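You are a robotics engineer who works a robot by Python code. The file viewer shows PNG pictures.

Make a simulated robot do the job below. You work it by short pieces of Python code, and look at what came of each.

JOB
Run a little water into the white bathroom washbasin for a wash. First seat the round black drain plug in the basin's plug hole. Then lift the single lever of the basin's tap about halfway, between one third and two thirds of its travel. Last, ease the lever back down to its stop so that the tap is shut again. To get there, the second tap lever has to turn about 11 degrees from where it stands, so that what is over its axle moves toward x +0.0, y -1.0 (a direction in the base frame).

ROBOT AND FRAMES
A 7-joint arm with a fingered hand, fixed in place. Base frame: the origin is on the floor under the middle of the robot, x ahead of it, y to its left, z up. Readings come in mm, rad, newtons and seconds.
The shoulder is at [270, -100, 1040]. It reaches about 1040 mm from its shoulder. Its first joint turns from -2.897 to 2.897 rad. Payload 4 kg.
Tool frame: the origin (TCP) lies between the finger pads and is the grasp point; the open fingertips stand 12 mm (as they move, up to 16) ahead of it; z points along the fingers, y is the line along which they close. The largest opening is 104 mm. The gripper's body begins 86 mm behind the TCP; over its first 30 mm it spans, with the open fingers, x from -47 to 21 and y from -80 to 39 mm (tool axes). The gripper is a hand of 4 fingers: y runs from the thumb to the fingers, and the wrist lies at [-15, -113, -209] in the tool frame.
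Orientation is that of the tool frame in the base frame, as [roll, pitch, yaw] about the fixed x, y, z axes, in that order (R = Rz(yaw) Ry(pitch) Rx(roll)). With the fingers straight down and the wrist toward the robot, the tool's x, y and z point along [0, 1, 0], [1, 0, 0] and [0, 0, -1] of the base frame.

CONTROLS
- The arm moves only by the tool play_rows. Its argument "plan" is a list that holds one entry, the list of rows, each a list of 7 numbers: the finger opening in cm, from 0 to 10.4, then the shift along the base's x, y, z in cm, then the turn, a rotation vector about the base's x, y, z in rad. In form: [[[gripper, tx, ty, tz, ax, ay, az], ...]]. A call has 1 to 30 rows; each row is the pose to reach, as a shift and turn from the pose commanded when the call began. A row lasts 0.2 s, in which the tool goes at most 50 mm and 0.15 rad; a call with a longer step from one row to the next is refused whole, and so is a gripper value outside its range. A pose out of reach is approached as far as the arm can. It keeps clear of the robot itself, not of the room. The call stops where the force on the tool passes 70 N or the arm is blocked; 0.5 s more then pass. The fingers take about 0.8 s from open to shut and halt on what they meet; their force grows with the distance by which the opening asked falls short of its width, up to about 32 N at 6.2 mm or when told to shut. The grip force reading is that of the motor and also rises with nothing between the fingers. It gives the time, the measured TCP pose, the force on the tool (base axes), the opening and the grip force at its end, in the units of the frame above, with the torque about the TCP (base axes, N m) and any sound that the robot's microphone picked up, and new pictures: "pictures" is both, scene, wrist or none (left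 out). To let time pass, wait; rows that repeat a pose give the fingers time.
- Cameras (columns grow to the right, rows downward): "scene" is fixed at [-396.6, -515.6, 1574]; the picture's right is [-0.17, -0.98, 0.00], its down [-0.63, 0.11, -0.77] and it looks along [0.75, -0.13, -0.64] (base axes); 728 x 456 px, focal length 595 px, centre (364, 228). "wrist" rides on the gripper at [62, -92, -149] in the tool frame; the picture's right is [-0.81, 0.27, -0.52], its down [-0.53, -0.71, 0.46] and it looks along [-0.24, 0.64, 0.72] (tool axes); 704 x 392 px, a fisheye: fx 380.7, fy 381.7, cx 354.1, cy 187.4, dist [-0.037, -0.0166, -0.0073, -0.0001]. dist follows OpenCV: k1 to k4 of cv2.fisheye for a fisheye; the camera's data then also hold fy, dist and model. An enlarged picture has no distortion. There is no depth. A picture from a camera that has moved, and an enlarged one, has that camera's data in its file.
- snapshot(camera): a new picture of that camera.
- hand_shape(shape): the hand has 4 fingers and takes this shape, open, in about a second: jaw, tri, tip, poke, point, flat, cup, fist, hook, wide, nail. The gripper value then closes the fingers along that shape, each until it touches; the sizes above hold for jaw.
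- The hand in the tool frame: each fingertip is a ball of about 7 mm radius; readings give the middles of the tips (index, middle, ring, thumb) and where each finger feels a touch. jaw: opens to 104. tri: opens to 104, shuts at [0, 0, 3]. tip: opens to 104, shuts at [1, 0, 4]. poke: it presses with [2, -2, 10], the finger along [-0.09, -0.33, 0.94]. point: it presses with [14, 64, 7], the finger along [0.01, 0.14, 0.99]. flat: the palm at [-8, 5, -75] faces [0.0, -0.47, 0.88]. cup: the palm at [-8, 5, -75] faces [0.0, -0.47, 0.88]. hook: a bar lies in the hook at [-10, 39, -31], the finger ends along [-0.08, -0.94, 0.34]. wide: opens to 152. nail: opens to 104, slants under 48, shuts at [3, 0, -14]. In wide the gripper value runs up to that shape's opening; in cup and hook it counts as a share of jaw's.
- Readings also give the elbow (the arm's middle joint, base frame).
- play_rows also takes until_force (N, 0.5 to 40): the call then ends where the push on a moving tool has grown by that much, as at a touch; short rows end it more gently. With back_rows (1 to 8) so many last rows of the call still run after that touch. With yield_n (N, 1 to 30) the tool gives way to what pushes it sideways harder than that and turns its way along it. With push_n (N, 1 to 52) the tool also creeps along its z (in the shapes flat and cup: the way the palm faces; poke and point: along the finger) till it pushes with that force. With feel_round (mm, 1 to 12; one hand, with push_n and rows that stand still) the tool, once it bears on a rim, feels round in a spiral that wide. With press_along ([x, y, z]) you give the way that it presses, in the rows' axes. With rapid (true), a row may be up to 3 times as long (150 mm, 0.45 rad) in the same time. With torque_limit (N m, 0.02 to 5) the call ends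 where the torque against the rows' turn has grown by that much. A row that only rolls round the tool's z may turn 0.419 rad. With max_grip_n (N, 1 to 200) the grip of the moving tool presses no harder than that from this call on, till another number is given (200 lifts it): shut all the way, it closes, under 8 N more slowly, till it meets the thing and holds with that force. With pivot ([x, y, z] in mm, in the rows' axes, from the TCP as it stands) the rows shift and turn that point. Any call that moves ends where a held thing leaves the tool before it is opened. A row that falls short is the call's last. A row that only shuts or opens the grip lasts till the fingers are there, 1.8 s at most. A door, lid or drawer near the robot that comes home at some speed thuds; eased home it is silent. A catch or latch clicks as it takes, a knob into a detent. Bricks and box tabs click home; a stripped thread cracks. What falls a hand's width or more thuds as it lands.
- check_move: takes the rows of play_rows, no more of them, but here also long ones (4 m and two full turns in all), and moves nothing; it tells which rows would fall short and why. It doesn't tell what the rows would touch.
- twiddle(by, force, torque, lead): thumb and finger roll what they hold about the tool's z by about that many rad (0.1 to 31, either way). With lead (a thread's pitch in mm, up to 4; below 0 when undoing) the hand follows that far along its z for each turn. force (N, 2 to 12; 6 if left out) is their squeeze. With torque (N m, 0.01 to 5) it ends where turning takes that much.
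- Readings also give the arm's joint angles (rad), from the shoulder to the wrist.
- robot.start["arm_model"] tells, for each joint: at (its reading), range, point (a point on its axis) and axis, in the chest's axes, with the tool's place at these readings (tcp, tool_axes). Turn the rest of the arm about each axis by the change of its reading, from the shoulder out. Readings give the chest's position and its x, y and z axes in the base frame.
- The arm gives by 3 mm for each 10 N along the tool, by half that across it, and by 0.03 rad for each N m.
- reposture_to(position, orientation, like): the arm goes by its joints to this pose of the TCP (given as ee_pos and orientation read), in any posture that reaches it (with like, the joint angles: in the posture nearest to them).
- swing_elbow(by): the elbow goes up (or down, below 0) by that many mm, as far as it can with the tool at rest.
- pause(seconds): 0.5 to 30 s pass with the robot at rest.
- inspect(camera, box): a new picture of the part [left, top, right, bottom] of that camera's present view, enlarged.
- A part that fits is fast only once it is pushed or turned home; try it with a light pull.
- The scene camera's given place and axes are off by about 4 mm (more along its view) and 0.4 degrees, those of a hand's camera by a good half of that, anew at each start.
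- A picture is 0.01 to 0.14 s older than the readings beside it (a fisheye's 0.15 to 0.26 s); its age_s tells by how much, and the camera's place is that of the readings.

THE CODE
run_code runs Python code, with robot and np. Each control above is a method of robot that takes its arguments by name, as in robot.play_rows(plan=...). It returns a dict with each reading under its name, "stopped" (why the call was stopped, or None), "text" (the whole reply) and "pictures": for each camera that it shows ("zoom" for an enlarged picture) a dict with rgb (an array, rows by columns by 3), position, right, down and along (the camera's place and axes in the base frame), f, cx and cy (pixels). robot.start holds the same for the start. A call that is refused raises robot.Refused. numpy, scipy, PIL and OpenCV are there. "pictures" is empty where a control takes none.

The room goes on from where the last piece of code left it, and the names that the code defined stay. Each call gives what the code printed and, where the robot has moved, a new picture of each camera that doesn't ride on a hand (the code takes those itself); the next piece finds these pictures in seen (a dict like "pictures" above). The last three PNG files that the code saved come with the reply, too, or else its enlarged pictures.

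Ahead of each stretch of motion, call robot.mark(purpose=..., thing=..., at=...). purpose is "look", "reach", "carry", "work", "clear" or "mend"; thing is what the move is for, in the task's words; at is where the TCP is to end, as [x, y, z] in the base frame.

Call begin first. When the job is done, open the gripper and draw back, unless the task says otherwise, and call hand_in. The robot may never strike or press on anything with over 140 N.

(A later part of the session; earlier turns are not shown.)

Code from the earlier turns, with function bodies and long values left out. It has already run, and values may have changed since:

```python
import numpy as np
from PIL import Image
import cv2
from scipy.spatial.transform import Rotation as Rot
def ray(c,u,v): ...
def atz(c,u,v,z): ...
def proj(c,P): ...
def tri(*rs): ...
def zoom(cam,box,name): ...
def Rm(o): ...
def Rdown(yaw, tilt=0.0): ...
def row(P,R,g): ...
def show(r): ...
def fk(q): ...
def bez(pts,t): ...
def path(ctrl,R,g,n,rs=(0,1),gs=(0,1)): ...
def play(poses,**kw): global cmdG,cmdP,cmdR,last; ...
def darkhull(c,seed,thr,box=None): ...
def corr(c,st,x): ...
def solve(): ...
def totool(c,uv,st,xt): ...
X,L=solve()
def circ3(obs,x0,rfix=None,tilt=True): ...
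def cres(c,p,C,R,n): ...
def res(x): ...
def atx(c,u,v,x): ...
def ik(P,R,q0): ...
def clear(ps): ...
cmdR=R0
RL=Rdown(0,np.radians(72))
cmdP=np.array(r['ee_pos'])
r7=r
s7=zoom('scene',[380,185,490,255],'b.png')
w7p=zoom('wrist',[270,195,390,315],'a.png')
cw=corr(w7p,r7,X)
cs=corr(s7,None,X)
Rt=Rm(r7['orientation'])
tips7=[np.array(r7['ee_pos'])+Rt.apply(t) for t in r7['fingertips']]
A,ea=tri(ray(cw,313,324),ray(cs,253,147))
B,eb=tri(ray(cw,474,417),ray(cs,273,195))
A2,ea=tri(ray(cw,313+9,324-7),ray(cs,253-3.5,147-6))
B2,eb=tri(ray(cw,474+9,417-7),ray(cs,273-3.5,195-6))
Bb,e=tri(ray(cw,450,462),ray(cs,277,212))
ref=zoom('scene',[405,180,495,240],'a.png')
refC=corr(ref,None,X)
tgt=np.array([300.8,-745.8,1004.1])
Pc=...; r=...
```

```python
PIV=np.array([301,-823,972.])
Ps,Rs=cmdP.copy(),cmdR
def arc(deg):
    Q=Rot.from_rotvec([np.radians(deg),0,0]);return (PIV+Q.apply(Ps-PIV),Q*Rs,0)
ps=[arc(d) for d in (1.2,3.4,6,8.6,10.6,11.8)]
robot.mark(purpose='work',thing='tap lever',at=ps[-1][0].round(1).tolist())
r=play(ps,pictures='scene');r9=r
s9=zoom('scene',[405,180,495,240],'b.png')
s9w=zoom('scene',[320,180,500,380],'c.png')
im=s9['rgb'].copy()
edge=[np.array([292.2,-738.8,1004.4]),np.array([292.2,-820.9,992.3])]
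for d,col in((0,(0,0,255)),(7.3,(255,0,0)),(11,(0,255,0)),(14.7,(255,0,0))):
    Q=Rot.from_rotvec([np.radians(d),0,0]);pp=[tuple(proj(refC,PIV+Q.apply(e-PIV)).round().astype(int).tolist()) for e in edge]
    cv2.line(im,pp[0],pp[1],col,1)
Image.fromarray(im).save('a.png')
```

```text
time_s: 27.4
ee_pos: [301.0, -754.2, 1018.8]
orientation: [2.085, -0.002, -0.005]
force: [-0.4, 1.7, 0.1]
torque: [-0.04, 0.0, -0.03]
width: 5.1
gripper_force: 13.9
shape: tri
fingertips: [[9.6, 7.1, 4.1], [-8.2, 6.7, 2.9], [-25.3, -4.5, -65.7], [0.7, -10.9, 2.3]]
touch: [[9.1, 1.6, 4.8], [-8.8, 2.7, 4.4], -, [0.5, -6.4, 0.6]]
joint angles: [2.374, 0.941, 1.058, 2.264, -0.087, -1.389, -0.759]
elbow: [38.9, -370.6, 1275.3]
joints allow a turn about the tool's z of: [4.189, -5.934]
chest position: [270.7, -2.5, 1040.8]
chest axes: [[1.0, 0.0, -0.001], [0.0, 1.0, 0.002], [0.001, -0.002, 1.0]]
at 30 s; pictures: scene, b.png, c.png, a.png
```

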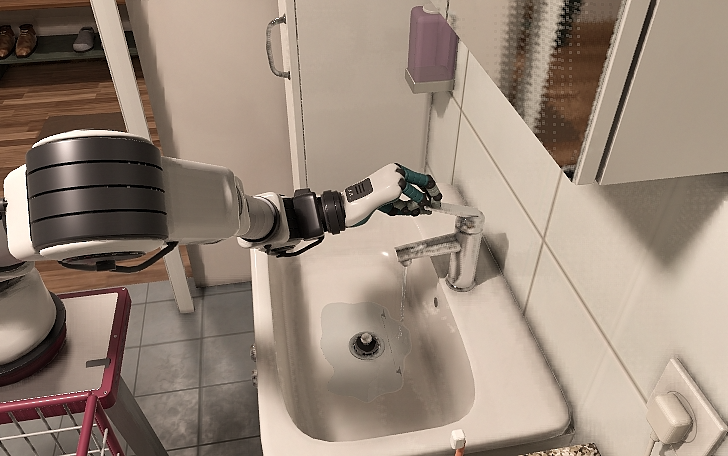

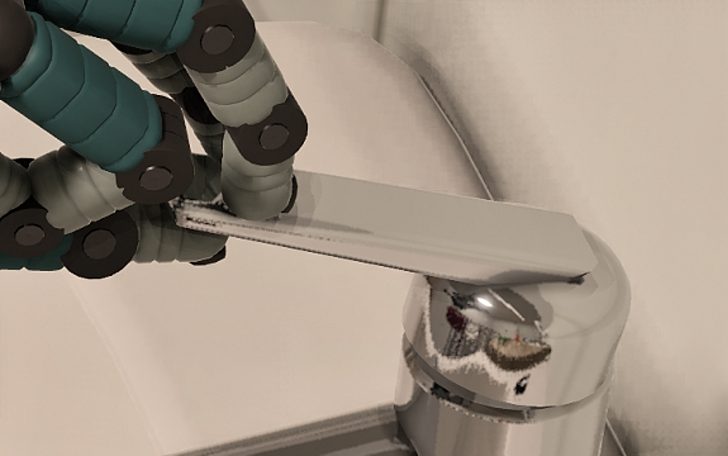

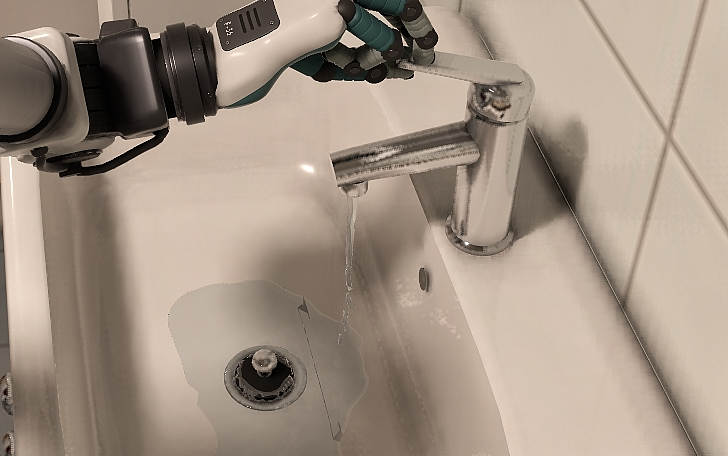

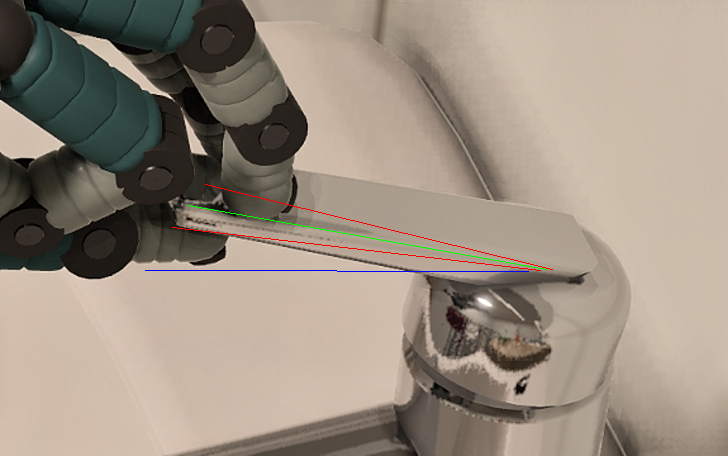

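```python
ps=[arc(d) for d in (10.4,8.3,6,4,2.4,1.2,0.2,-0.7,-1.5,-2.3,-3.0)]
robot.mark(purpose='work',thing='tap lever',at=Ps.round(1).tolist())
r=play(ps,until_force=7,pictures='scene');r10=r
s10=zoom('scene',[405,180,495,240],'b.png')
s10w=zoom('scene',[320,180,500,380],'c.png')
Image.fromarray(np.abs(s10['rgb'].astype(int)-ref['rgb']).clip(0,85).astype(np.uint8)*3).save('a.png')
```

```text
time_s: 32.9
ee_pos: [302.2, -746.6, 1004.4]
orientation: [1.865, 0.005, -0.008]
force: [-0.9, -1.5, 1.6]
torque: [-0.06, 0.02, -0.05]
width: 5.6
gripper_force: 13.8
shape: tri
fingertips: [[8.7, 9.0, 3.6], [-8.5, 9.4, 2.6], [-25.3, -4.5, -65.7], [1.4, -9.4, 2.2]]
touch: [[8.8, 3.7, 4.5], [-7.5, 3.6, 4.2], -, [1.2, -3.0, 1.0]]
joint angles: [2.309, 1.077, 0.941, 2.25, -0.358, -1.651, -0.77]
elbow: [33.3, -402.3, 1220.0]
joints allow a turn about the tool's z of: [1.222, -6.283]
chest position: [270.7, -2.7, 1040.9]
chest axes: [[1.0, 0.0, -0.001], [0.0, 1.0, 0.0022], [0.001, -0.0022, 1.0]]
stopped in row 10: the force on the tool changed by as much as was asked; the commanded pose now lies on the row's line, as far along as the tool got
at 33 s; pictures: scene, b.png, c.png, a.png
```

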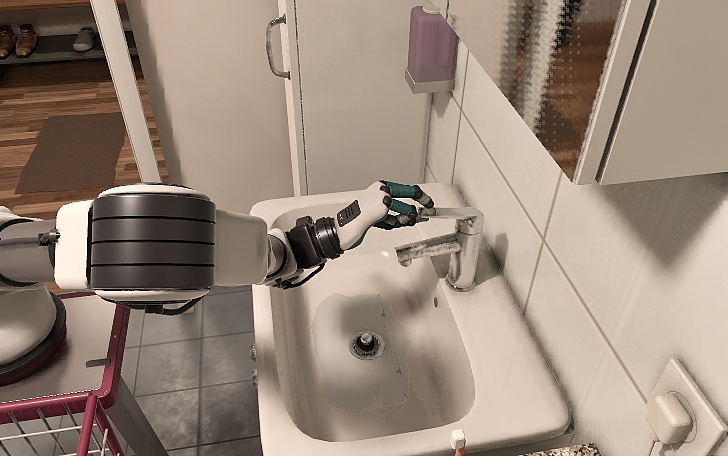

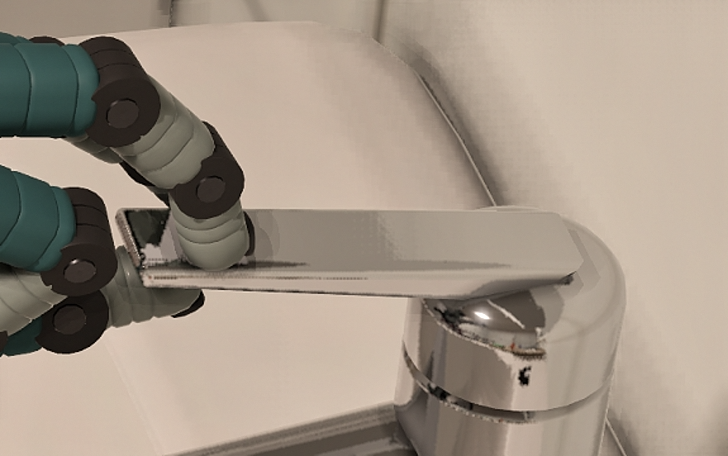

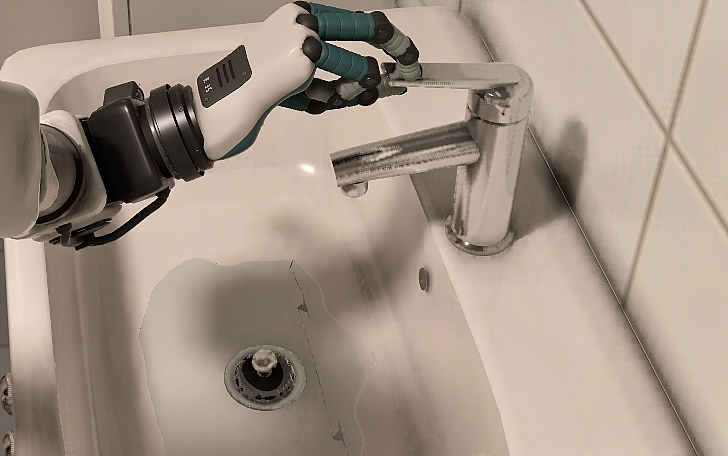

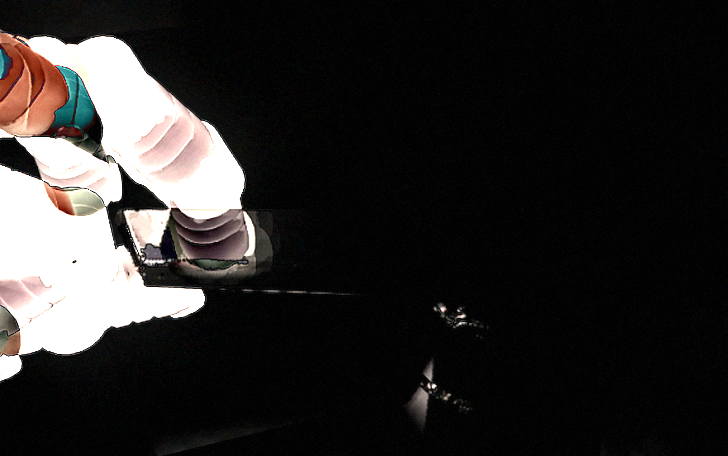

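```python
p0=cmdP.copy();Rr=cmdR
Pe=np.array([300,-660,1075.]);Re=Rdown(0,np.radians(48))
robot.mark(purpose='clear',thing='tap lever',at=Pe.tolist())
cmdG=4.0
ps=[(p0,Rr,4.0)]*3+path([p0+[0,55,6],p0+[0,78,15],Pe],Re,7.0,9,rs=(0.25,1),gs=(0.3,1))
print([(p[0].round(0).tolist(),round(p[2],1)) for p in ps])
ck=robot.check_move(plan=[[row(*p) for p in ps]])['text'];print(ck)
if 'every row is in reach' in ck:
    r=play(ps,pictures='scene')
s11=zoom('scene',[405,180,495,240],'b.png')
s11w=zoom('scene',[290,230,470,430],'c.png')
Image.fromarray(np.abs(s11['rgb'].astype(int)-ref['rgb']).clip(0,85).astype(np.uint8)*3).save('a.png')
```

```text
[([302.0, -747.0, 1004.0], 4.0), ([302.0, -747.0, 1004.0], 4.0), ([302.0, -747.0, 1004.0], 4.0), ([302.0, -735.0, 1006.0], np.float64(4.0)), ([302.0, -721.0, 1008.0], np.float64(4.0)), ([302.0, -706.0, 1012.0], np.float64(4.0)), ([302.0, -692.0, 1017.0], np.float64(4.6)), ([302.0, -681.0, 1026.0], np.float64(5.2)), ([301.0, -672.0, 1037.0], np.float64(5.7)), ([301.0, -666.0, 1050.0], np.float64(6.3)), ([300.0, -662.0, 1064.0], np.float64(6.7)), ([300.0, -660.0, 1075.0], np.float64(7.0))]
every row is in reach
fingertips at the last pose, as now bent (base frame): [[308.0, -669.0, 1079.0], [291.0, -668.0, 1079.0], [274.0, -608.0, 1115.0], [300.0, -655.0, 1066.0]]
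time_s: 36.6
ee_pos: [299.6, -657.5, 1073.1]
orientation: [2.297, -0.001, 0.004]
force: [0.3, 0.2, -0.1]
torque: [-0.02, -0.04, 0.01]
width: 69.9
gripper_force: 0.1
shape: tri
fingertips: [[9.0, 41.5, 4.2], [-9.2, 41.6, 3.5], [-25.4, -6.8, -55.5], [0.1, -42.5, 2.6]]
joint angles: [2.677, 0.625, 1.377, 2.484, 0.251, -1.127, -0.717]
elbow: [59.1, -250.1, 1378.9]
joints allow a turn about the tool's z of: [5.236, -2.618]
chest position: [270.8, -2.2, 1040.8]
chest axes: [[1.0, 0.0, -0.001], [0.0, 1.0, 0.0017], [0.001, -0.0017, 1.0]]
at 37 s; pictures: scene, b.png, c.png, a.png
```

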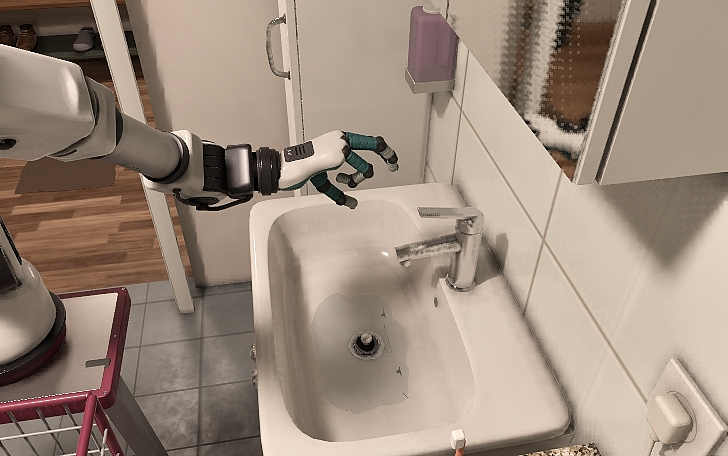

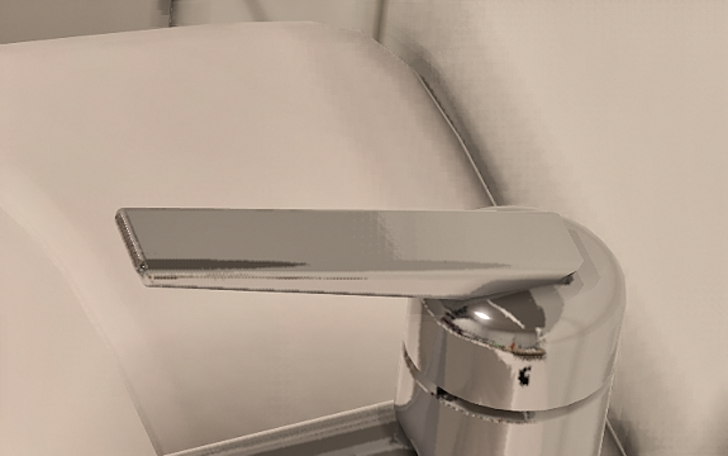

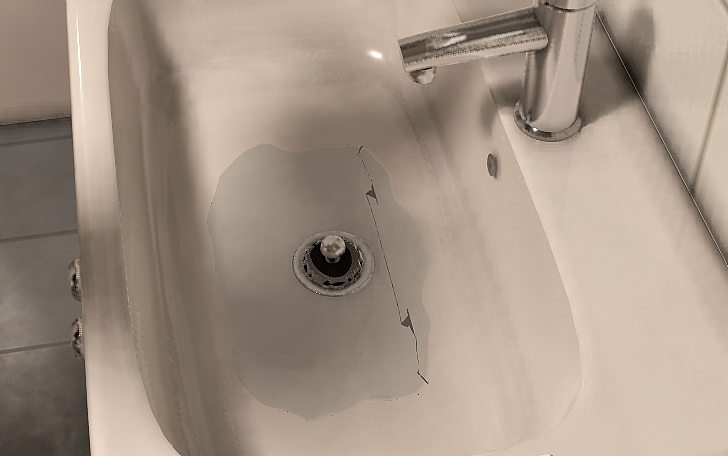

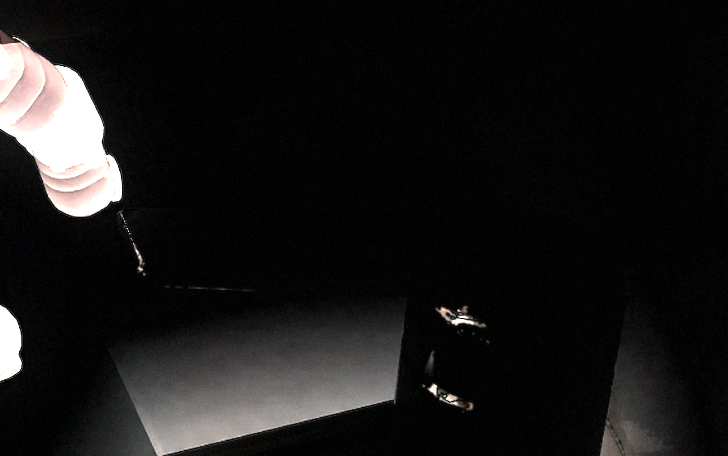

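Request:
hand_in()

```text
Handed in.
```

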